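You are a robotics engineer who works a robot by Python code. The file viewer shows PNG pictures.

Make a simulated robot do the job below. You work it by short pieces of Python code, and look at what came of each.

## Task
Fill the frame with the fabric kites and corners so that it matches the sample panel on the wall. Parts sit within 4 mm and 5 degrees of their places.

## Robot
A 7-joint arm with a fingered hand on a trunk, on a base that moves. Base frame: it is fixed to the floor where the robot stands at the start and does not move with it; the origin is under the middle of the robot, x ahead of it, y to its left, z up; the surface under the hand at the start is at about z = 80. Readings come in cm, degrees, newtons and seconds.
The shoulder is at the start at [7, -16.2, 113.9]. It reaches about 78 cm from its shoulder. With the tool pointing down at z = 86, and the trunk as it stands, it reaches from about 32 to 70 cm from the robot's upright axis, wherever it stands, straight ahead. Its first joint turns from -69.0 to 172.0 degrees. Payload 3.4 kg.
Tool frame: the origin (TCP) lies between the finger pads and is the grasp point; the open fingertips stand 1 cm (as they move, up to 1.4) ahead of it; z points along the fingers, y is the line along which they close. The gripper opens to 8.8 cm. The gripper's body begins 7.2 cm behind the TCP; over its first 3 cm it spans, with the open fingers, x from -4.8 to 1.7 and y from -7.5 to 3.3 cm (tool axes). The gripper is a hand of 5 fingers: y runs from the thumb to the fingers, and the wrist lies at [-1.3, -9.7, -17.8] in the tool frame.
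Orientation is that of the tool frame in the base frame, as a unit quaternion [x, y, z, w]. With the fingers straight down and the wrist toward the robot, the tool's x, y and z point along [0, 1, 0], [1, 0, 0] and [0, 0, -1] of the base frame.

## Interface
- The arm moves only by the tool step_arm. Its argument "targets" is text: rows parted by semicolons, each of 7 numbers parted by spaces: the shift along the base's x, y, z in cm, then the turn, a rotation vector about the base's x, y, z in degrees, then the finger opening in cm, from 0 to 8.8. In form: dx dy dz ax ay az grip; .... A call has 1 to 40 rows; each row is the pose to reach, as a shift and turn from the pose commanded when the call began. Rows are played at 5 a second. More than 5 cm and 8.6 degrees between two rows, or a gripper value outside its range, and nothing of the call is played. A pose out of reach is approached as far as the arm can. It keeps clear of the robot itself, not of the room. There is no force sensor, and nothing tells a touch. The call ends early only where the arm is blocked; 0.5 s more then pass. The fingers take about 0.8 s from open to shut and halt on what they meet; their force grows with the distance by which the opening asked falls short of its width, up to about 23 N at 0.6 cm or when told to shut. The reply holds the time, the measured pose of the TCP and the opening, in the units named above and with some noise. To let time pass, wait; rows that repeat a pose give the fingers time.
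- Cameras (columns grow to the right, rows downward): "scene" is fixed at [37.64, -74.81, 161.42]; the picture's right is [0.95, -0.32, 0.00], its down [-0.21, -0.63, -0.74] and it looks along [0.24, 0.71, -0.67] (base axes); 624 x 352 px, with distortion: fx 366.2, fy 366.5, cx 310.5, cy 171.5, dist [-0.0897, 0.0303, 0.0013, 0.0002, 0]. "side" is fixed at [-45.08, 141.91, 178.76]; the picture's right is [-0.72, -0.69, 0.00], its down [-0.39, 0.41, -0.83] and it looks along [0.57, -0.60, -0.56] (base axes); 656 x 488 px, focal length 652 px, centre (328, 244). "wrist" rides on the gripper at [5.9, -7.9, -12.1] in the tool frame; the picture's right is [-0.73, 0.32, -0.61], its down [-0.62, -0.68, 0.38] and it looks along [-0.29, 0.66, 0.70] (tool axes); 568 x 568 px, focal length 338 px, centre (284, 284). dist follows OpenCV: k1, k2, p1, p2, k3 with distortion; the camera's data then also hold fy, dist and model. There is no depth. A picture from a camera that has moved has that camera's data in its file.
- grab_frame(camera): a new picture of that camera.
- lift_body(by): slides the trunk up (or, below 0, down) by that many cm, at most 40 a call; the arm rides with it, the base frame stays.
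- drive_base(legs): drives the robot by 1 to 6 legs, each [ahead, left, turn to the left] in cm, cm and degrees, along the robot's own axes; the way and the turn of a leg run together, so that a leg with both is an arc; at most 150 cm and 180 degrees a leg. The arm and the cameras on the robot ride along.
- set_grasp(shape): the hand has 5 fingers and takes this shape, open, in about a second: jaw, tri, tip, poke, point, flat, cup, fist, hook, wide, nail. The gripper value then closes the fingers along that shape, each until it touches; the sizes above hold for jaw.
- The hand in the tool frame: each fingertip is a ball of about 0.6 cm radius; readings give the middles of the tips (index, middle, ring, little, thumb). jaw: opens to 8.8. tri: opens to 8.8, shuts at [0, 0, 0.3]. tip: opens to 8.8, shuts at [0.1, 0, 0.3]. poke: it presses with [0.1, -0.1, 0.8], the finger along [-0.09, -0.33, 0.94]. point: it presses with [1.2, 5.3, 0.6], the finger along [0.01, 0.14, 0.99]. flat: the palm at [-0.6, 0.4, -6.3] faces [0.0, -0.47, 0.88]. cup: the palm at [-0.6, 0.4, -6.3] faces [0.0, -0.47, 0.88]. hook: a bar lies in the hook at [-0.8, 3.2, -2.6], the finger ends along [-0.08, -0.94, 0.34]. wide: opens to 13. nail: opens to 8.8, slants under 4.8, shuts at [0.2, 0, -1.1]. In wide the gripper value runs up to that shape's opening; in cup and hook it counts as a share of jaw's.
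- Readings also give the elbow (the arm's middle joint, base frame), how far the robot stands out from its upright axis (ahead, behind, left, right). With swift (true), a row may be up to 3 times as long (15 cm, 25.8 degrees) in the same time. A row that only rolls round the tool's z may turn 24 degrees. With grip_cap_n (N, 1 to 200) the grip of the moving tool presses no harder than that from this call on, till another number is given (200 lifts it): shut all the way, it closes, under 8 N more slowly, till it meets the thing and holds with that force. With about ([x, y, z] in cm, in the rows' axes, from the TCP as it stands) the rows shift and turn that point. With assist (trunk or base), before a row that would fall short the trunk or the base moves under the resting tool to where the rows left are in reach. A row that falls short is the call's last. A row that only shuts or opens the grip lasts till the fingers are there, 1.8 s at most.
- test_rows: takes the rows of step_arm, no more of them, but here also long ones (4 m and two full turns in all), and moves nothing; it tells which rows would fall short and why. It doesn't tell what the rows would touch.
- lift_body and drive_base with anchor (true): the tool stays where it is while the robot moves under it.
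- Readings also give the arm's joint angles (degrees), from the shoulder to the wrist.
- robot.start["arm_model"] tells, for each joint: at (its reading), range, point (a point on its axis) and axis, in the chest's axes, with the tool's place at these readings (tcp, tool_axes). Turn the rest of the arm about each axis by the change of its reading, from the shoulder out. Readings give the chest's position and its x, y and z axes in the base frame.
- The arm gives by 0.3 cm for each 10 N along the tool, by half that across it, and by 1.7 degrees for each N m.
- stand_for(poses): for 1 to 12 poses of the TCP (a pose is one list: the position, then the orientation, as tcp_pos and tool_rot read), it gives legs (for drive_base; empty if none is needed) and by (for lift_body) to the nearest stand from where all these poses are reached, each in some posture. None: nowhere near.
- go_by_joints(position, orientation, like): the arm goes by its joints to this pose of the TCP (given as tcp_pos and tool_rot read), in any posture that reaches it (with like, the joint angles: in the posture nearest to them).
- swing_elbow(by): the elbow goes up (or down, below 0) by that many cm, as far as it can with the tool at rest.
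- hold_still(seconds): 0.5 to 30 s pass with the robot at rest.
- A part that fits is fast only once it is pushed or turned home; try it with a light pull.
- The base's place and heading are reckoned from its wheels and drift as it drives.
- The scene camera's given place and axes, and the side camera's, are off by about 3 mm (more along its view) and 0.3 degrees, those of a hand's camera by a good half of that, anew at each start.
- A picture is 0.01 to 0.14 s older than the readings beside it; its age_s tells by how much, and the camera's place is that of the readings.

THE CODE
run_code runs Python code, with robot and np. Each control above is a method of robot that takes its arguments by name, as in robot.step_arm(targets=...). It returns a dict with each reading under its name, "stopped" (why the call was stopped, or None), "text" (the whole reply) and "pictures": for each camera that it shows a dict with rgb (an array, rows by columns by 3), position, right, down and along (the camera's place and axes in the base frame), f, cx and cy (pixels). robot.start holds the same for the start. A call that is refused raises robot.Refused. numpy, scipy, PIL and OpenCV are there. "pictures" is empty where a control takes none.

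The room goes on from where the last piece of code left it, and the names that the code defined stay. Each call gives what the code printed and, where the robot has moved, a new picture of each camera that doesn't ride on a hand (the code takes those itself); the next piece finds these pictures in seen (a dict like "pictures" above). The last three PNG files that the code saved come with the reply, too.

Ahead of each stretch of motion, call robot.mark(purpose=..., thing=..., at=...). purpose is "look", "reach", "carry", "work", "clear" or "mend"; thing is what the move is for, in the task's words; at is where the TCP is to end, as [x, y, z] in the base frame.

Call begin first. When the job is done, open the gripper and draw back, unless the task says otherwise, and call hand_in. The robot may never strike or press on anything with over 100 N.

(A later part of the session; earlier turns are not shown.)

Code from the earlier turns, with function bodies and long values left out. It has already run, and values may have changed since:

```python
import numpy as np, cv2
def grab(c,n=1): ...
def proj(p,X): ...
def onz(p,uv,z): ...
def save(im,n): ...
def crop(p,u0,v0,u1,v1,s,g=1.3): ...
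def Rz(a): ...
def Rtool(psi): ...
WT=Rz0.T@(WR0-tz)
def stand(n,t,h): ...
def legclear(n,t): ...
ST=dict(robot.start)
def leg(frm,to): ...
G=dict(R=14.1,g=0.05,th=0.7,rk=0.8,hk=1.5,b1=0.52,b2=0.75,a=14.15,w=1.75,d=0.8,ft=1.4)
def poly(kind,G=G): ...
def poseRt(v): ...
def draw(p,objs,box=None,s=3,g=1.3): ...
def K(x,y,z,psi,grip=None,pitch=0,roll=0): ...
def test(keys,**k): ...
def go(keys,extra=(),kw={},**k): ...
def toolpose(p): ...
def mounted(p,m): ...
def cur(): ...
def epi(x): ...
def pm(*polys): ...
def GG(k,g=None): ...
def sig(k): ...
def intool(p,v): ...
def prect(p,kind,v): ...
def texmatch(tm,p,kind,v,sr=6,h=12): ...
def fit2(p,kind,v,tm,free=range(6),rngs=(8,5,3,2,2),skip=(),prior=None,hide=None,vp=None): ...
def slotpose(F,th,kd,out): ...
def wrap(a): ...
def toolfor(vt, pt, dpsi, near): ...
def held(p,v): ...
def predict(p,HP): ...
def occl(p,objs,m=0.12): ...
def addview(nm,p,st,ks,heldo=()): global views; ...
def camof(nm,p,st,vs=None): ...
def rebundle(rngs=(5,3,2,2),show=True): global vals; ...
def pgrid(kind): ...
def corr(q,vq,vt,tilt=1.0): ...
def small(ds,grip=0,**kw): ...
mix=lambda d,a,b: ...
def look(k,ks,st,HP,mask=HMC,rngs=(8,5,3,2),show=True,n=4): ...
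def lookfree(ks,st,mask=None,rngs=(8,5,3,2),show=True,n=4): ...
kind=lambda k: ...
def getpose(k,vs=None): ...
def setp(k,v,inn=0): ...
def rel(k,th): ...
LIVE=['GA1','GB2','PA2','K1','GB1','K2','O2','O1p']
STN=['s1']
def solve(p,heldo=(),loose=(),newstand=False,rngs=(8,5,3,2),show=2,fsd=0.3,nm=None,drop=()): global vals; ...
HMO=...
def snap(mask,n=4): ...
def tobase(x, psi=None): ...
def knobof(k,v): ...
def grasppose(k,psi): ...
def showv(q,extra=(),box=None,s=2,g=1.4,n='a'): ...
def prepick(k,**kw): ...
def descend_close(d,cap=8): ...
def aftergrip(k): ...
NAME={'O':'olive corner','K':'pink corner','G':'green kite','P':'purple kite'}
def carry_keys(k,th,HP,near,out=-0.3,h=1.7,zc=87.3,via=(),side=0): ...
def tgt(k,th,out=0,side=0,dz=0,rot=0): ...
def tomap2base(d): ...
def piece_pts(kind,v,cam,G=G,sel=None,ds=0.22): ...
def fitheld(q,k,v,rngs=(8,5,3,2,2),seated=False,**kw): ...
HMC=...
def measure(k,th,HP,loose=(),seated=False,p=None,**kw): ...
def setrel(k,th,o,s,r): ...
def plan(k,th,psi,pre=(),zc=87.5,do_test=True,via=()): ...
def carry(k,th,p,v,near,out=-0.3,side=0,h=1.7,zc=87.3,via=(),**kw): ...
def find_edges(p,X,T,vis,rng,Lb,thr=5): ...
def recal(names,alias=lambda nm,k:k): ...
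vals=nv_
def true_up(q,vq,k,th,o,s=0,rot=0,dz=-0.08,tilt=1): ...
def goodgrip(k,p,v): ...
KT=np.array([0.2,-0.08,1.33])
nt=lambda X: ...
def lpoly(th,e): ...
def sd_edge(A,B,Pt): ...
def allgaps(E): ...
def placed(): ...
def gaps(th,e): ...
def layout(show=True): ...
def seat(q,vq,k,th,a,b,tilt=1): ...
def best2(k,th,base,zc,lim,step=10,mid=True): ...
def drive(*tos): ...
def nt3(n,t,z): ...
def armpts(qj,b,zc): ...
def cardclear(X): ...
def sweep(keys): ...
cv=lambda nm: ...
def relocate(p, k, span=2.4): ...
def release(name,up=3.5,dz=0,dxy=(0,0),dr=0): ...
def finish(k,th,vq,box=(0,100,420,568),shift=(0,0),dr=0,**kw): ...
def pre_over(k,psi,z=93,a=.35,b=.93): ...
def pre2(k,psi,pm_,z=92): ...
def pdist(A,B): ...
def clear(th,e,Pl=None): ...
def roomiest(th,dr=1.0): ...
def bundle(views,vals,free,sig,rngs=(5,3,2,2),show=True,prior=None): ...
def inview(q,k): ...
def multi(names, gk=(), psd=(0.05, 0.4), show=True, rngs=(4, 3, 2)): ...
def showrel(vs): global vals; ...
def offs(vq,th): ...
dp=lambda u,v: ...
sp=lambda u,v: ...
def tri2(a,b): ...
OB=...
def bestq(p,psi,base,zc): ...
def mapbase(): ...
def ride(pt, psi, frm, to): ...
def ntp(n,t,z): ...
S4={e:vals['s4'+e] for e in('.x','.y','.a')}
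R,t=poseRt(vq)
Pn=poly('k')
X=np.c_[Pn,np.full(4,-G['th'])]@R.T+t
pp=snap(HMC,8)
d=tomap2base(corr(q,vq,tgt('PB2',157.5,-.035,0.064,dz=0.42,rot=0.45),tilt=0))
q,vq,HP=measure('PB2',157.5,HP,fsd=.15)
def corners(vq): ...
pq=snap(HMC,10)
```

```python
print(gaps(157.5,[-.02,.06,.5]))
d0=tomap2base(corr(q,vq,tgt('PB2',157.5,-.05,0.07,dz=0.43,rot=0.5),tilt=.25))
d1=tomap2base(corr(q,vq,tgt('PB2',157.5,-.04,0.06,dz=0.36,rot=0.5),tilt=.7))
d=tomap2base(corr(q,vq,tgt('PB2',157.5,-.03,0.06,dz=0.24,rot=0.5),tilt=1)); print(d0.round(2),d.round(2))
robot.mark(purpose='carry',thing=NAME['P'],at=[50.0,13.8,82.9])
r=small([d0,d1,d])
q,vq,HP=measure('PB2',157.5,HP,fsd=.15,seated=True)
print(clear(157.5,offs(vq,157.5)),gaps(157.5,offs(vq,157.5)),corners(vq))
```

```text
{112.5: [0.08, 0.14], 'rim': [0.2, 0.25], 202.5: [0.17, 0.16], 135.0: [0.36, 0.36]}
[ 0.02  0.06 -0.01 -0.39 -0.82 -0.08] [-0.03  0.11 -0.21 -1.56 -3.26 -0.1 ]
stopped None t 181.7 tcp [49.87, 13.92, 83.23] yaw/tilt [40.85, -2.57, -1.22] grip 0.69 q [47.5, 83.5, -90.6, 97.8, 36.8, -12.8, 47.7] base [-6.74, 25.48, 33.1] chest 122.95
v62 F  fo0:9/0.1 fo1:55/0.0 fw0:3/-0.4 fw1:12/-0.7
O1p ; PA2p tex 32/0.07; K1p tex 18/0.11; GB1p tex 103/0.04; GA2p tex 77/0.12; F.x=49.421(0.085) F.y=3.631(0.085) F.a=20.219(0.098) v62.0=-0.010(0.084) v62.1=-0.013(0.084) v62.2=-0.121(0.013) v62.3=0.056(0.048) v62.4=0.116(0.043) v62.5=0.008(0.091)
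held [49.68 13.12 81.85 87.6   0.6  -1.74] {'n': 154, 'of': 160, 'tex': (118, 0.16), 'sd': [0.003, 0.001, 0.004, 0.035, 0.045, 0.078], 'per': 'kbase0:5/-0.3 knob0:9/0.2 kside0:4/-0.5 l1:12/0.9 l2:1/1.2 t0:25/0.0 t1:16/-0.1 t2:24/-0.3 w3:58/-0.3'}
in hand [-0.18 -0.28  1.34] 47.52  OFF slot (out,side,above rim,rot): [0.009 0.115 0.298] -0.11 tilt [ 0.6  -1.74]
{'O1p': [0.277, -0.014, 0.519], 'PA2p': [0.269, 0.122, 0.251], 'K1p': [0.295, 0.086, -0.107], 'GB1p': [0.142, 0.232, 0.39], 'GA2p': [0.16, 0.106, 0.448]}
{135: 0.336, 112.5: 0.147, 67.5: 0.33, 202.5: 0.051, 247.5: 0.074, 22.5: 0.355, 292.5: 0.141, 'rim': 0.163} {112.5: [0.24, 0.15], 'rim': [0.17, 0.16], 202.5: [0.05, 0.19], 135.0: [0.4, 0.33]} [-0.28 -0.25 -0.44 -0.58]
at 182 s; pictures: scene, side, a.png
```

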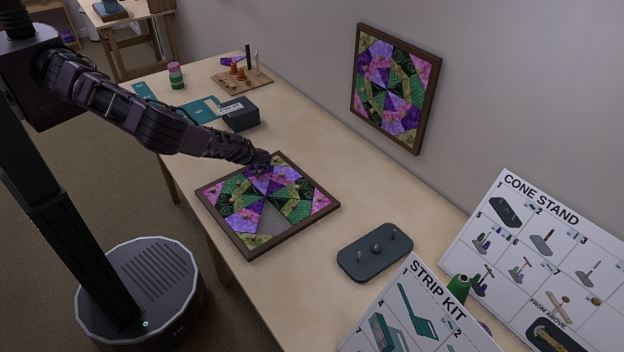

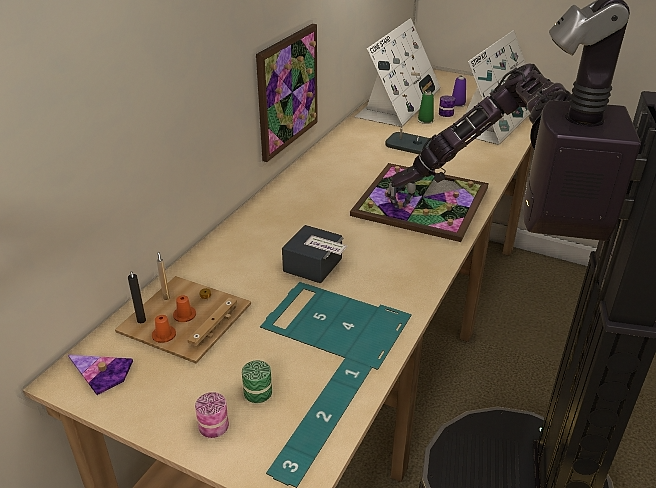

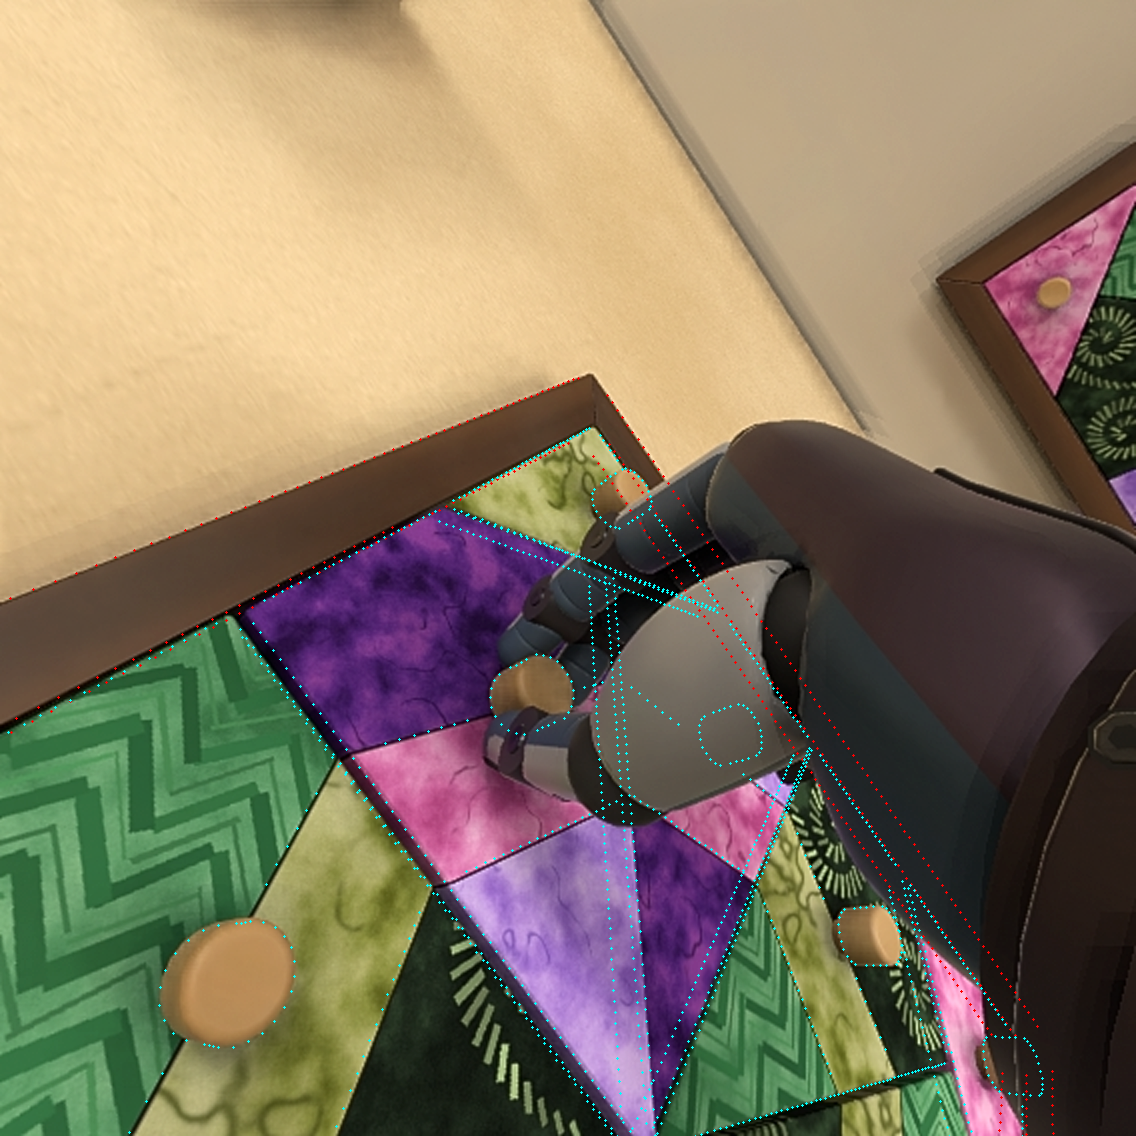

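```python
d=tomap2base(corr(q,vq,tgt('PB2',157.5,0.0,0.08,dz=-0.06,rot=0.25),tilt=1)); print(d.round(2))
r=small([mix(d,.5,.25),mix(d,1,.65),d])
q,vq,HP=measure('PB2',157.5,HP,fsd=.15,seated=True)
print(clear(157.5,offs(vq,157.5)),gaps(157.5,offs(vq,157.5)),corners(vq))
```

```text
[ 0.07 -0.03 -0.36  0.65  1.72  0.36]
stopped None t 182.6 tcp [50.02, 13.78, 82.82] yaw/tilt [40.81, -1.55, 0.46] grip 0.71 q [51.3, 82.8, -94.8, 95.7, 47.2, -11.1, 38.8] base [-6.74, 25.48, 33.1] chest 122.95
v63 F  fo0:10/0.1 fo1:54/0.2 fw0:3/-0.3 fw1:45/-0.4
O1p ; PA2p tex 35/0.06; GB1p tex 91/0.05; GA2p tex 75/0.12; F.x=49.344(0.085) F.y=3.609(0.085) F.a=20.248(0.098) v63.0=0.034(0.084) v63.1=0.010(0.084) v63.2=-0.021(0.013) v63.3=0.091(0.052) v63.4=0.028(0.048) v63.5=0.001(0.091)
held [49.65 12.94 81.49 87.68 -0.17 -0.08] {'n': 141, 'of': 160, 'tex': (118, 0.13), 'sd': [0.003, 0.001, 0.004, 0.035, 0.046, 0.079], 'per': 'kbase0:5/-0.3 knob0:9/0.3 kside0:4/-0.5 l1:12/0.9 l2:1/1.2 t0:25/-0.0 t1:16/-0.2 t2:24/-0.3 w3:45/-0.3'}
in hand [-0.18 -0.28  1.32] 47.55  OFF slot (out,side,above rim,rot): [-0.138  0.057 -0.059] -0.06 tilt [-0.17 -0.08]
{'O1p': [0.267, -0.007, 0.581], 'PA2p': [0.289, 0.106, 0.148], 'GB1p': [0.148, 0.224, 0.417], 'GA2p': [0.15, 0.123, 0.482]}
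{135: 0.435, 112.5: 0.073, 67.5: 0.223, 202.5: 0.063, 247.5: 0.079, 22.5: 0.237, 292.5: 0.146, 'rim': 0.325} {112.5: [0.13, 0.07], 'rim': [0.33, 0.33], 202.5: [0.06, 0.2], 135.0: [0.5, 0.43]} [-0.76 -0.72 -0.72 -0.73]
at 183 s; pictures: scene, side, a.png
```

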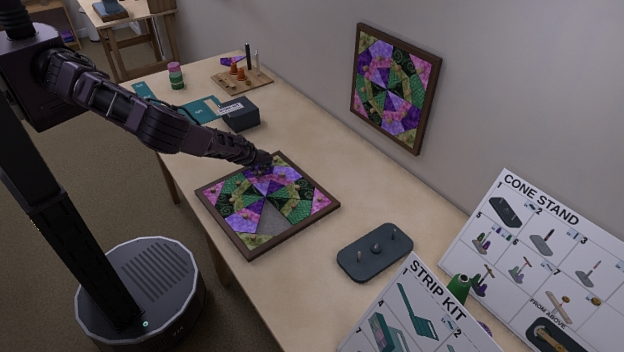

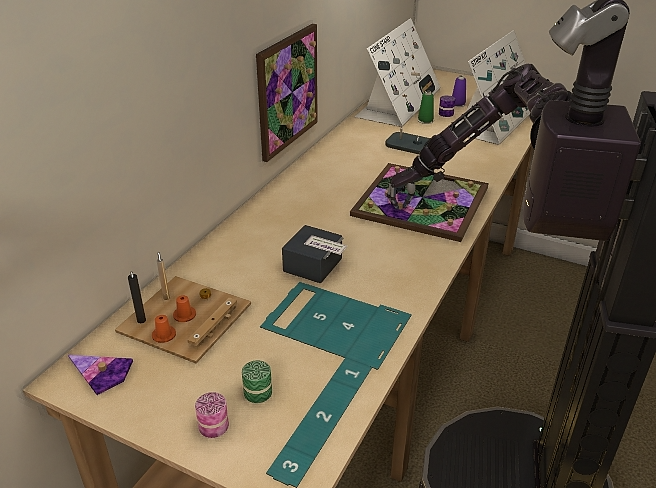

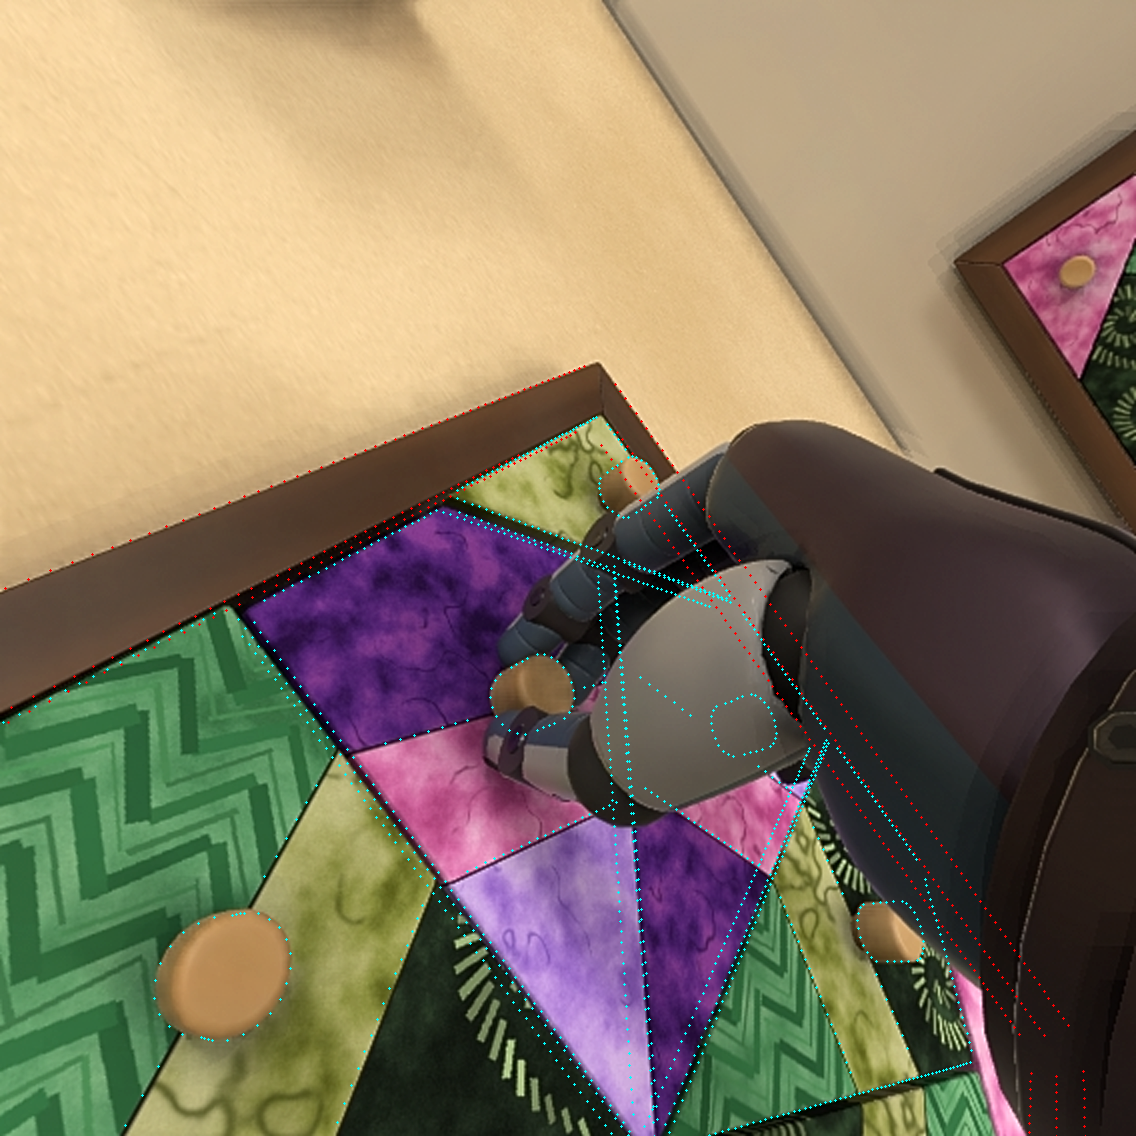

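```python
q=finish('PB2',157.5,vq,box=(0,100,568,568),shift=(0.14,0.01),dr=0.15)
```

```text
stopped None t 185.2 tcp [49.87, 13.97, 86.43] yaw/tilt [41.32, -1.66, 0.5] grip 3.25 q [57.3, 86.7, -95.7, 100.4, 59.3, -15.3, 27.0] base [-6.74, 25.48, 33.1] chest 122.95
v64 F  fo0:21/0.3 fo1:54/0.0 fw0:43/-0.8 fw3:3/0.4
O1p ; PA2p tex 32/0.07; K1p tex 32/0.10; GB1p tex 136/0.05; GA2p tex 87/0.10; PB2p tex 154/0.05; F.x=49.314(0.097) F.y=3.578(0.097) F.a=20.374(0.107) v64.0=0.003(0.095) v64.1=0.004(0.095) v64.2=-0.007(0.012) v64.3=-0.018(0.045) v64.4=0.007(0.038) v64.5=-0.005(0.097)
before [0.002 0.067 0.086] {'O1p': [0.262, -0.0, 0.54], 'PA2p': [0.29, 0.108, 0.069], 'K1p': [0.313, 0.085, -0.183], 'GB1p': [0.137, 0.228, 0.411], 'GA2p': [0.162, 0.114, 0.467], 'PB2p': [0.002, 0.007, -0.003]}
free fit [49.66 13.05 81.47 87.88 -0.02 -0.03] [49.66 13.05 81.46 87.87  0.    0.  ]
at 185 s; pictures: scene, side, a.png
```

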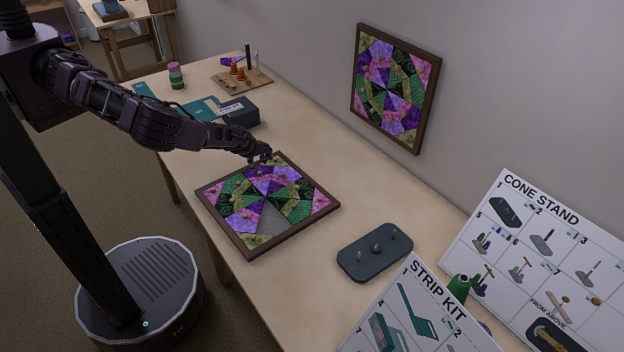

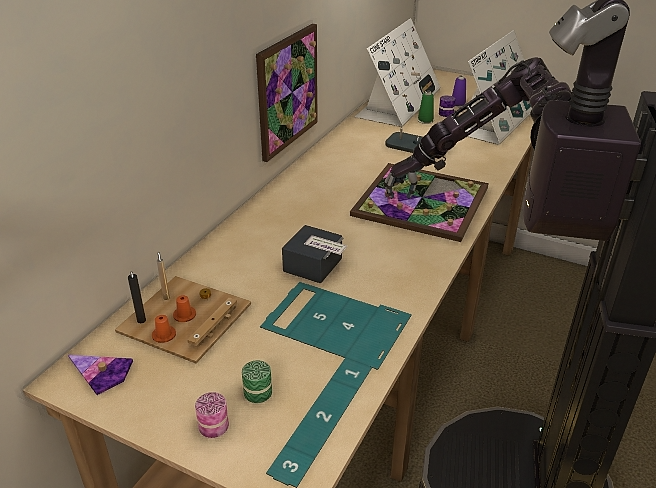

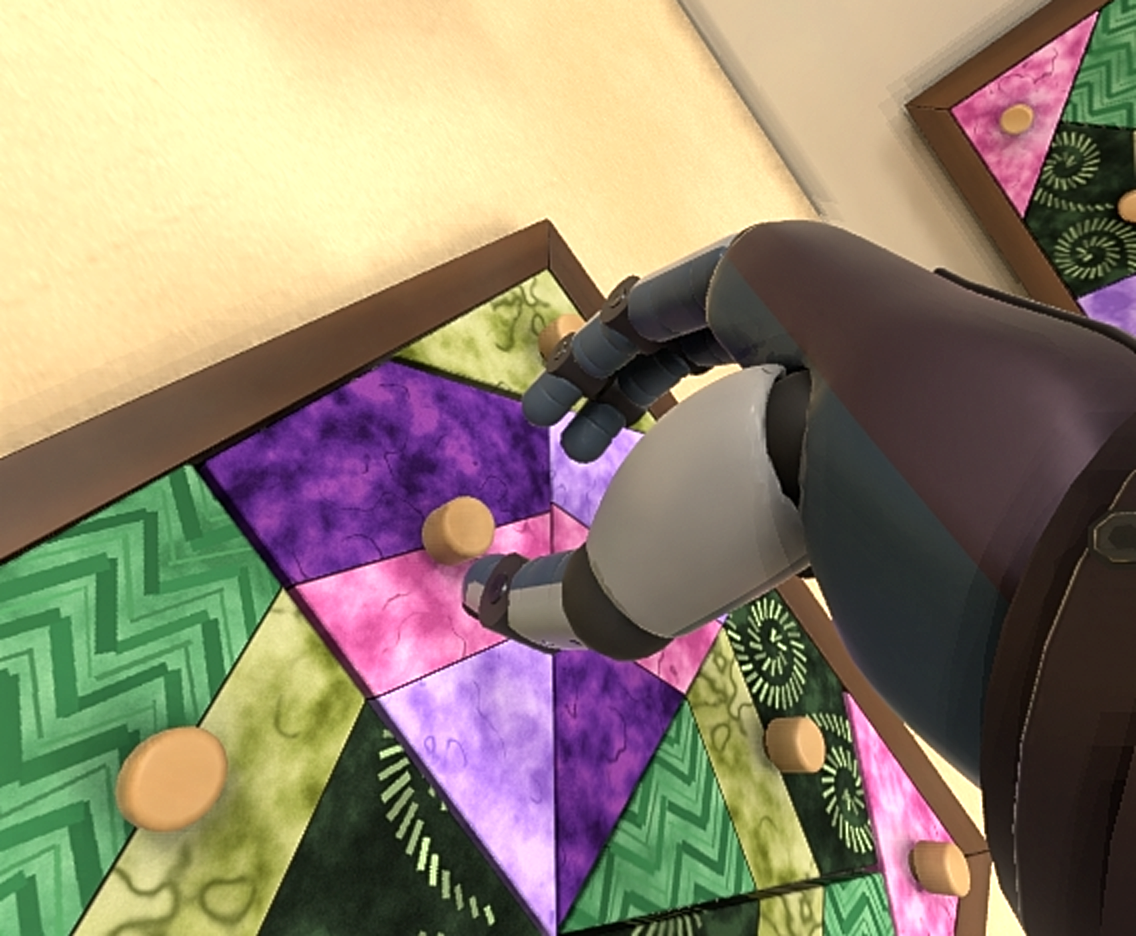

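```python
setp('PB1',[56.2,104.4,80.69,-163.2,0,0]); k='PB1'; kn=knobof(k,getpose(k)); sk=knobof(k,slotpose(getpose('F'),337.5,'k',0))
print(nt(kn),nt(sk))
for st_ in((10,60,100),(10,64,100),(12,60,95),(13,58,95),(13,58,105),(12,62,90),(14,56,100),(8,70,90)):
    print(st_,round(legclear(*st_[:2]),1),[(ps,)+tuple(bestq([*kn[:2],82],ps,stand(*st_),123)[:2]) for ps in(0,10,20,30)])
for st_ in((2,-5,50),(2,-5,65),(2,-12,50),(2,-12,65),(0,-20,55),(0,-20,70),(-3,-25,65),(2,0,40)):
    print(st_,round(legclear(*st_[:2]),1),[(ps,)+tuple(bestq([*sk[:2],83],ps+71,stand(*st_),123)[:2]) for ps in(0,10,20,30)])
```

```text
[83.4 83.8] [ 45.1 -20.1]
(10, 60, 100) 9.8 [(0, np.float64(56.2), 32), (10, np.float64(55.5), 38), (20, np.float64(55.1), 41), (30, np.float64(55.0), 42)]
(10, 64, 100) 7.1 [(0, np.float64(54.9), 42), (10, np.float64(54.3), 47), (20, np.float64(54.0), 49), (30, np.float64(54.0), 48)]
(12, 60, 95) 8.4 [(0, np.float64(54.8), 43), (10, np.float64(54.0), 44), (20, np.float64(53.6), 45), (30, np.float64(53.4), 52)]
(13, 58, 95) 9.3 [(0, np.float64(54.8), 43), (10, np.float64(54.0), 44), (20, np.float64(53.5), 43), (30, np.float64(53.3), 50)]
(13, 58, 105) 9.3 [(0, np.float64(54.3), 40), (10, np.float64(53.6), 42), (20, np.float64(53.2), 49), (30, np.float64(53.0), 54)]
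(12, 62, 90) 7.0 [(0, np.float64(54.4), 43), (10, np.float64(53.7), 43), (20, np.float64(53.2), 44), (30, np.float64(53.1), 49)]
(14, 56, 100) 10.3 [(0, np.float64(54.6), 42), (10, np.float64(53.7), 43), (20, np.float64(53.2), 43), (30, np.float64(52.9), 49)]
(8, 70, 90) 5.3 [(0, np.float64(55.3), 40), (10, np.float64(54.8), 44), (20, np.float64(54.6), 45), (30, np.float64(54.7), 44)]
(2, -5, 50) 14.4 [(0, np.float64(35.5), 25), (10, np.float64(36.8), 24), (20, np.float64(38.1), 24), (30, np.float64(39.4), 24)]
(2, -5, 65) 14.4 [(0, np.float64(36.0), 17), (10, np.float64(37.3), 17), (20, np.float64(38.6), 14), (30, np.float64(39.8), 12)]
(2, -12, 50) 18.7 [(0, np.float64(33.3), 23), (10, np.float64(34.6), 26), (20, np.float64(35.9), 30), (30, np.float64(37.2), 33)]
(2, -12, 65) 18.7 [(0, np.float64(33.1), 21), (10, np.float64(34.3), 19), (20, np.float64(35.6), 19), (30, np.float64(36.9), 19)]
(0, -20, 55) 18.3 [(0, np.float64(33.4), 23), (10, np.float64(34.6), 26), (20, np.float64(35.9), 30), (30, np.float64(37.3), 33)]
(0, -20, 70) 18.3 [(0, np.float64(32.6), 21), (10, np.float64(33.8), 24), (20, np.float64(35.1), 24), (30, np.float64(36.4), 23)]
(-3, -25, 65) 18.1 [(0, np.float64(34.8), 27), (10, np.float64(36.0), 30), (20, np.float64(37.3), 33), (30, np.float64(38.7), 37)]
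(2, 0, 40) 11.8 [(0, np.float64(37.8), 30), (10, np.float64(39.2), 31), (20, np.float64(40.5), 32), (30, np.float64(41.8), 41)]
at 185 s; pictures: none, as the robot has not moved
```

```python
def arcs(frm,tos,N=20):
    out=[]
    for to in tos:
        l=leg(frm,to)
        for u in np.linspace(0,1,N):
            th=np.radians(l[2]*u); d=np.array(l[:2])*u
            if abs(th)>1e-4: d=np.array([[np.sin(th),np.cos(th)-1],[1-np.cos(th),np.sin(th)]])/th@d
            out.append(np.r_[np.array(frm[:2])+(Rz(frm[2])@[*d,0])[:2],frm[2]+l[2]*u])
        frm=to
    return np.array(out)
mb=mapbase(); SC=stand(11.5,62,95); way=[stand(3,43,60),SC]; A=arcs(mb,way)
print(nt(mb),'leg clearance',min(legclear(*nt(b)) for b in A).round(1))
pre=ride(ntp(68,86,93.5),30,SC,mb); print(nt(pre),pre[3],bestq(ntp(68,86,93.5),30,SC,123))
print('hand path',[nt(ride(pre,pre[3],mb,b)).tolist() for b in A[::4]])
im=grab('scene',3); img=np.clip(im['rgb']*1.8,0,255).astype(np.uint8); img=cv2.resize(img,None,fx=3,fy=3,interpolation=cv2.INTER_CUBIC)
for z in(35,78):
    X=np.array([[x,y,0] for x,y in((-22,-12),(-6,-12),(-6,12),(-22,12))])@Rz(mb[2]).T+[mb[0],mb[1],z]
    cv2.polylines(img,[((proj(im,X)+.5)*3).astype(np.int32)],True,(255,255,0),1)
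save(img[:,:900],'a')
```

```text
[ 1.  26.8] leg clearance 7.3
[ 48.3 -12.4] -32.59169930856011 (np.float64(36.6), 27, [96.0, 5.0, 120.0, 113.0, -40.0, -44.0, -80.0], 125)
hand path [[48.3, -12.4], [53.1, -4.1], [57.0, 4.7], [60.0, 13.8], [62.1, 23.1], [63.0, 30.3], [66.9, 41.6], [69.3, 53.3], [70.2, 65.2], [69.5, 77.2]]
at 185 s; pictures: a.png
```

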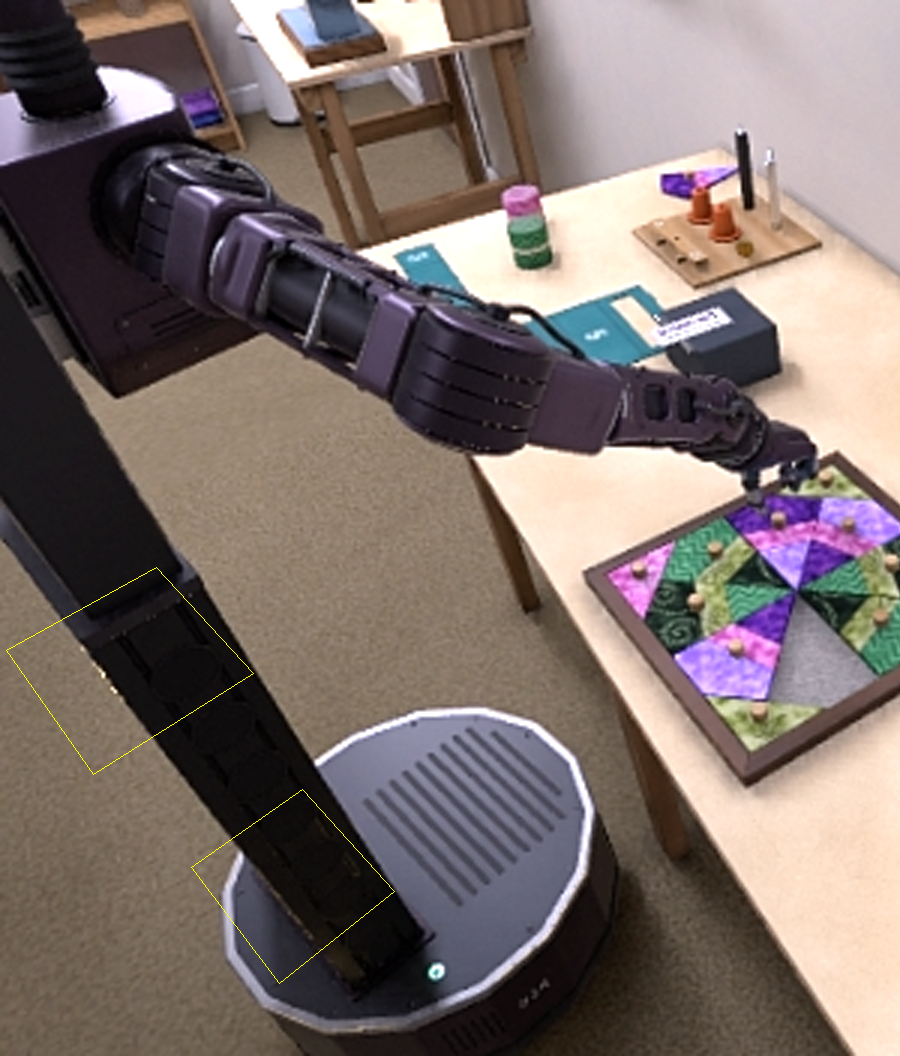

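```python
SD=stand(1.5,-3,42)
def rk(pt,psi,frm,grip=3.6):
    r_=tobase(ride(pt,psi,frm,mb)); return K(*r_,grip)
c=cur()
for ps in(20,30):
    gpm=knobof('PB1',getpose('PB1'))-Rtool(ps)@KT
    pk=rk(ntp(68,85,93.5),ps+15,SC)
    keys=[K(c[0]+.15*(pk[0]-c[0]),c[1]+.15*(pk[1]-c[1]),92.5,c[3]+.15*(pk[3]-c[3]),3.6),pk]
    k2=[rk([gpm[0]-2,gpm[1],90],ps,SC),rk(gpm,ps,SC),rk([gpm[0]-2,gpm[1],92.5],ps,SC),rk([sk[0],sk[1],93.3],ps+71,SD),rk([sk[0],sk[1],82.8],ps+71,SD)]
    print(ps,np.round(keys+k2,0)[:,:4].tolist())
    test(keys+k2[:2],v=9,w=18,acc=4); test(keys+k2,v=9,w=18,acc=4)
```

```text
20 [[50.0, 12.0, 92.0, 31.0], [49.0, 2.0, 94.0, -27.0], [58.0, -9.0, 90.0, -42.0], [59.0, -10.0, 82.0, -42.0], [58.0, -9.0, 92.0, -42.0], [39.0, 14.0, 93.0, 82.0], [39.0, 14.0, 83.0, 82.0]]
9 rows: every row is in reach
fingertips at the last pose, as now bent (base frame): [[61.6, -11.1, 81.8], [60.5, -12.2, 81.8], [57.5, -11.3, 86.9], [56.9, -11.9, 87.4], [57.6, -8.6, 81.9]]
17 rows: every row is in reach
fingertips at the last pose, as now bent (base frame): [[38.3, 17.0, 82.6], [39.8, 16.7, 82.6], [40.7, 13.7, 87.6], [41.6, 13.5, 88.1], [38.4, 12.2, 82.6]]
30 [[50.0, 12.0, 92.0, 33.0], [49.0, 2.0, 94.0, -17.0], [58.0, -9.0, 90.0, -32.0], [59.0, -10.0, 82.0, -32.0], [58.0, -9.0, 92.0, -32.0], [39.0, 14.0, 93.0, 92.0], [39.0, 14.0, 83.0, 92.0]]
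9 rows: every row is in reach
fingertips at the last pose, as now bent (base frame): [[61.8, -10.7, 81.8], [60.9, -11.9, 81.8], [57.8, -11.6, 86.9], [57.2, -12.3, 87.4], [57.4, -8.9, 81.9]]
17 rows: every row is in reach
fingertips at the last pose, as now bent (base frame): [[37.9, 16.9, 82.6], [39.4, 16.8, 82.6], [40.9, 14.1, 87.6], [41.8, 14.0, 88.1], [38.8, 12.2, 82.6]]
at 185 s; pictures: scene, side
```

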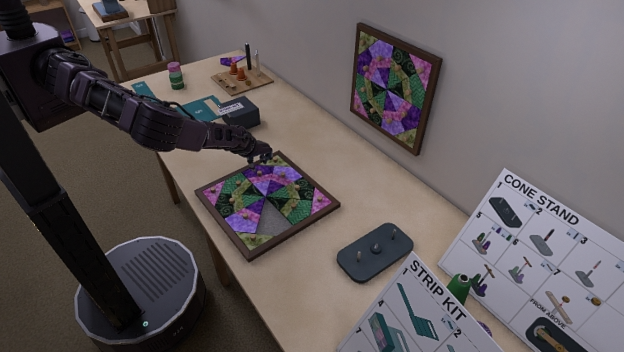

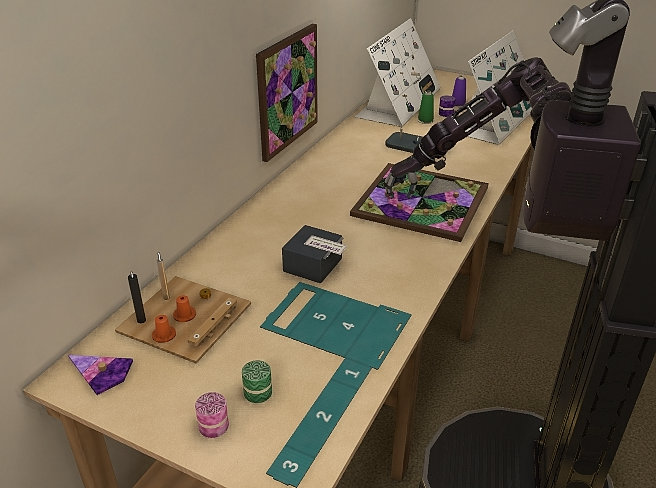

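```python
ps=20; pk=rk(ntp(68,85,93.5),ps+12,SC); c=cur()
keys=[K(c[0]+.15*(pk[0]-c[0]),c[1]+.15*(pk[1]-c[1]),92.5,c[3]+.15*(pk[3]-c[3]),3.6),pk]
robot.mark(purpose='reach',thing=NAME['P'],at=[55.0,104.5,82.0])
r=go(keys)
if not r['stopped'] and r['tcp_pos'][2]>92.8: r=drive(*way)
ODO={e:vals['s5'+e] for e in('.x','.y','.a')}
for e in S4: vals[STN[0]+e]=S4[e]
LIVE.append('PB1')
p=snap(HMO); q=camof('vx',p,STN[0]); save(draw(q,[('k',getpose('PB1'))],(0,0,568,568),2,1.2),'a')
```

```text
stopped None t 188.6 tcp [49.34, 1.71, 93.66] yaw/tilt [-30.16, 0.53, -0.23] grip 3.46 q [62.7, 98.5, -89.2, 115.3, 41.4, -65.4, 99.5] base [-6.74, 25.48, 33.1] chest 122.26
[[9.88, 13.26, 27.59], [21.06, 1.88, 35.0]]
stopped None t 192.2 tcp [38.06, 102.55, 93.57] yaw/tilt [34.31, 0.51, -0.27] grip 3.46 q [62.6, 98.5, -89.3, 115.1, 41.3, -65.3, 99.5] base [-7.55, 62.31, 97.9] chest 122.25
at 192 s; pictures: scene, side, a.png
```

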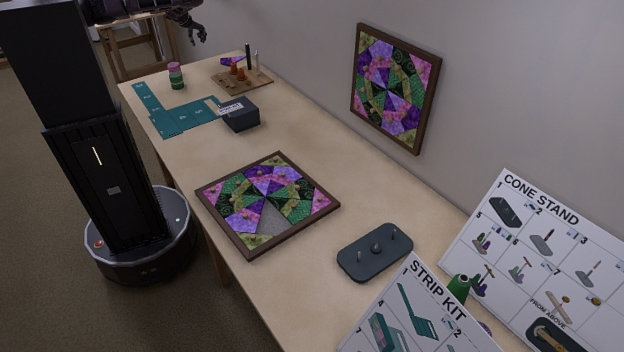

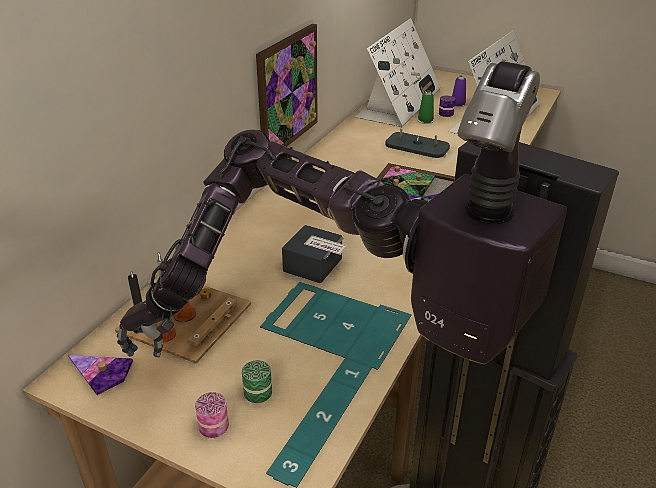

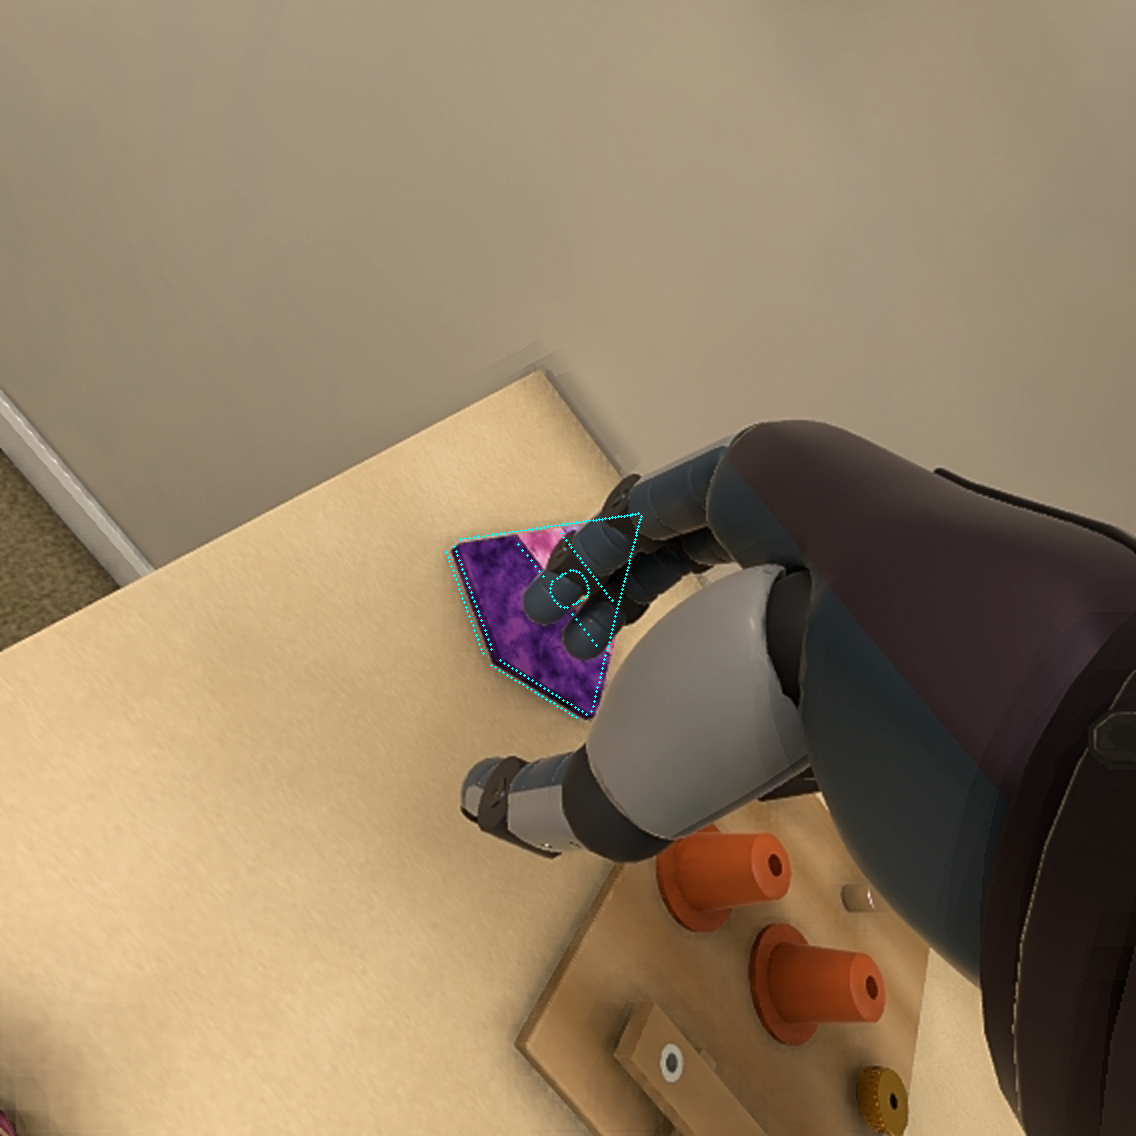

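```python
relocate(p,'PB1',span=1.2)
q=solve(p,newstand=True,drop=('F',),rngs=(6,4,3,2))
print('table back edge',nt(onz(q,np.array([[540,370],[620,472]])/2,79.92)),'cone tops',nt(onz(q,np.array([[775,865],[872,988]])/2,86.3)))
R,t=poseRt(getpose('PB1')); print('kite',nt(np.c_[poly('k'),np.zeros(4)]@R.T+t))
gp=grasppose('PB1',21); c=cur()
keys=[K(*(gp[:2]*.85+c[:2]*.15),90,22,3.6),K(gp[0],gp[1],gp[2]+4,21,3.6)]
r=test(keys+[K(*gp)])
if 'every row is in reach' in r['text']:
    robot.mark(purpose='reach',thing=NAME['P'],at=gp[:3].round(1).tolist())
    r=go(keys); q,d=prepick('PB1',drop=('F',))
```

```text
odometry [115.32   0.     0.  ]
PB1 ; v65.0=-0.005(0.100) v65.1=0.001(0.100) v65.2=0.019(0.084) v65.3=0.006(0.098) v65.4=0.004(0.098) v65.5=-0.009(0.099) s6.x=-0.020(0.598) s6.y=-1.209(0.171) s6.a=-2.198(0.358)
table back edge [[94.5 94.7]
 [94.8 86.7]] cone tops [[78.3 70.3]
 [78.4 62.9]]
kite [[93.2 83.9]
 [80.2 89.2]
 [78.  83.8]
 [80.3 78.5]]
8 rows: every row is in reach
fingertips at the last pose, as now bent (base frame): [[54.1, 107.7, 81.8], [54.6, 106.2, 81.8], [52.3, 103.9, 86.8], [52.6, 103.0, 87.3], [49.9, 105.2, 81.8]]
stopped None t 194.3 tcp [52.11, 106.04, 86.19] yaw/tilt [21.19, -0.19, -0.28] grip 3.46 q [55.6, 83.6, -92.0, 69.7, 52.5, -45.1, 91.2] base [-7.55, 62.31, 97.9] chest 122.33
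PB1 ; v66.0=0.000(0.100) v66.1=-0.001(0.100) v66.2=-0.045(0.028) v66.3=-0.015(0.094) v66.4=0.038(0.091) v66.5=-0.000(0.100)
PB1 [  56.17  104.47   80.69 -163.12    0.      0.  ] [  56.17  104.47   80.69 -163.12    0.      0.  ] {'n': 200, 'of': 217, 'rms': 0.28, 'sd': [0.005, 0.003, 0.013, 0.047], 'per': 'b1:24/0.2 kbase0:10/-0.1 knob0:12/0.3 kside0:8/-0.2 l1:10/1.0 l2:0/1.7 s2:24/-0.4 t0:62/-0.0 t3:26/0.0 w1:24/-0.2'}
move [ 0.14 -0.01 -4.03  0.39  0.23  0.  ]
at 194 s; pictures: scene, side, a.png
```

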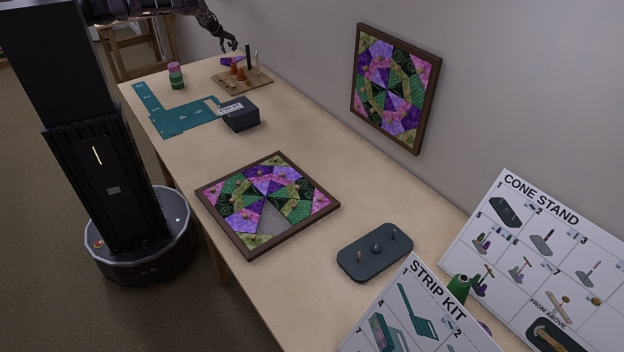

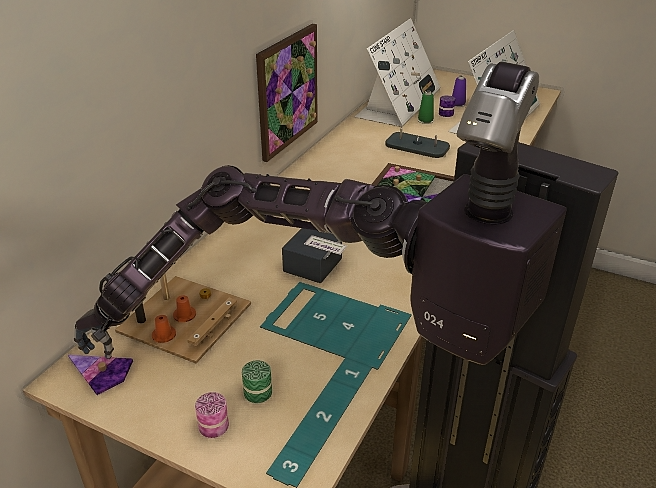

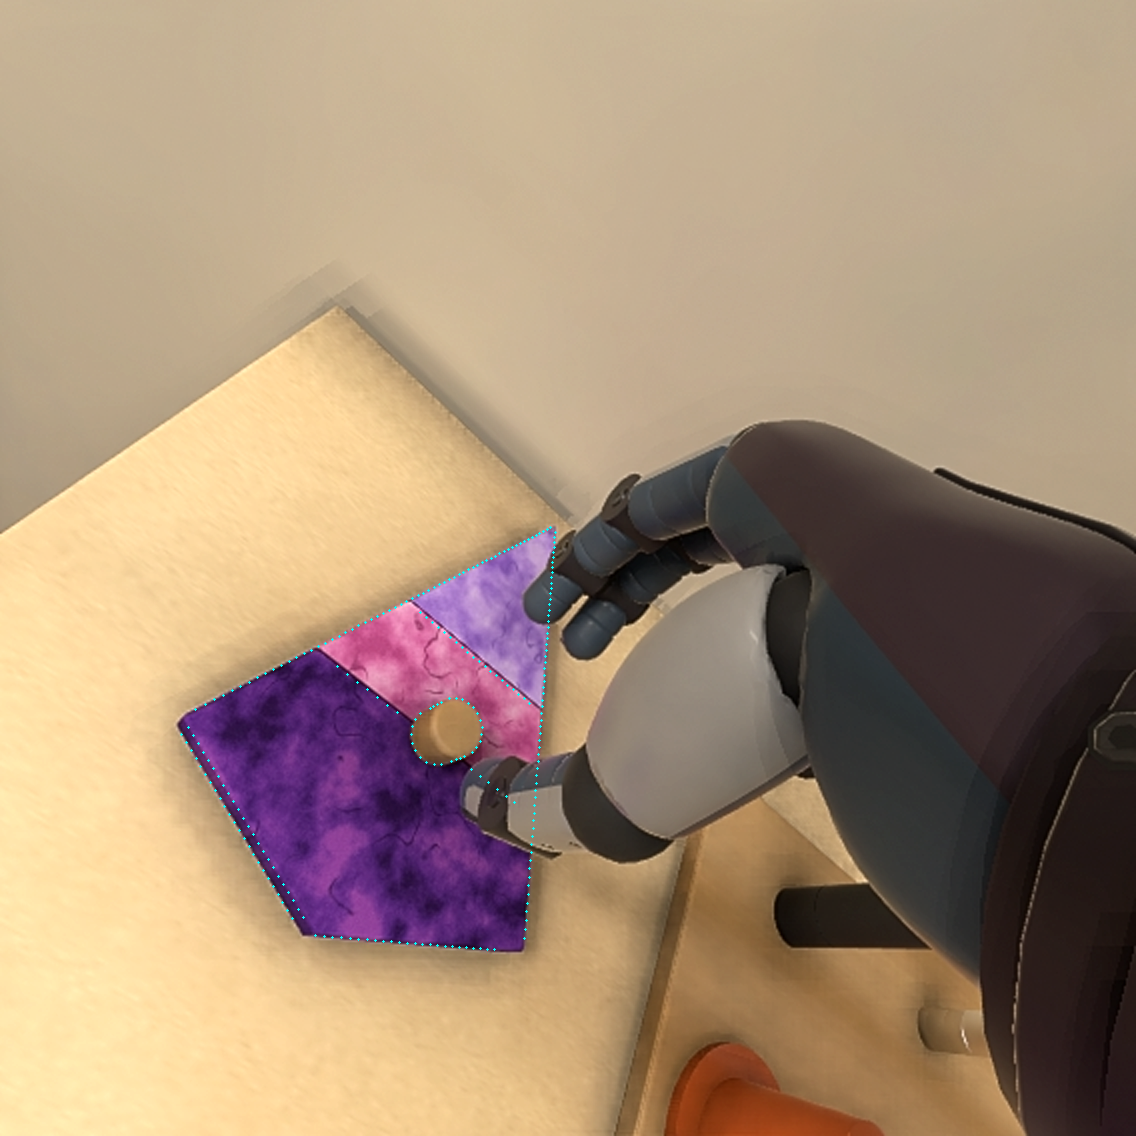

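```python
tp,tR=toolpose(q); w=tp+tR@WT+[0,0,-4]; el=np.array(ST['elbow'],float); st=STN[0]; el=Rz(vals[st+'.a'])@(el-[40,10,0])+[40+vals[st+'.x'],10+vals[st+'.y'],-3]
seg=np.r_[np.linspace(el,w,30),np.linspace(w,tp+[0,0,-4],15)]
dist={o:round(float(np.linalg.norm(seg-OB[o],axis=1).min()),1) for o in('blackpeg','woodpeg','cone1')}; print(nt(el),el[2],nt(w),dist)
if min(dist.values())>11:
    r=descend_close(tomap2base(d))
    p,v=aftergrip('PB1'); ok=goodgrip('PB1',p,v)
```

```text
[60.7 64.8] 115.32 [73.7 82.3] {'blackpeg': 16.6, 'woodpeg': 24.8, 'cone1': 13.7}
stopped None t 196.9 tcp [52.19, 105.96, 81.91] yaw/tilt [21.1, 0.04, 0.25] grip 0.99 q [50.5, 78.4, -93.5, 62.3, 52.5, -38.4, 94.6] base [-7.55, 62.31, 97.9] chest 122.32
[[0.78, 0.93, 0.26], [-0.68, 0.91, 0.31], [-2.11, -0.64, -4.97], [-3.0, -0.74, -5.48], [0.05, -1.31, 0.19]]
[  52.79  106.41   80.73 -160.01   -0.22    0.34] {'n': 163, 'of': 174, 'tex': (99, 0.1), 'sd': [0.004, 0.002, 0.005, 0.027, 0.061, 0.073], 'per': 'b1:24/0.2 kbase0:5/-0.2 knob0:10/0.3 kside0:4/0.4 l1:0/1.2 l2:0/1.8 s2:24/-0.3 t0:62/0.1 t3:10/0.2 w1:24/-0.4'} knob in tool [0.16 0.07 1.21] (array([0.15203411, 0.50219702, 1.21532701]), np.float64(178.83131603136235))
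grip ok True
at 197 s; pictures: scene, side, a.png
```

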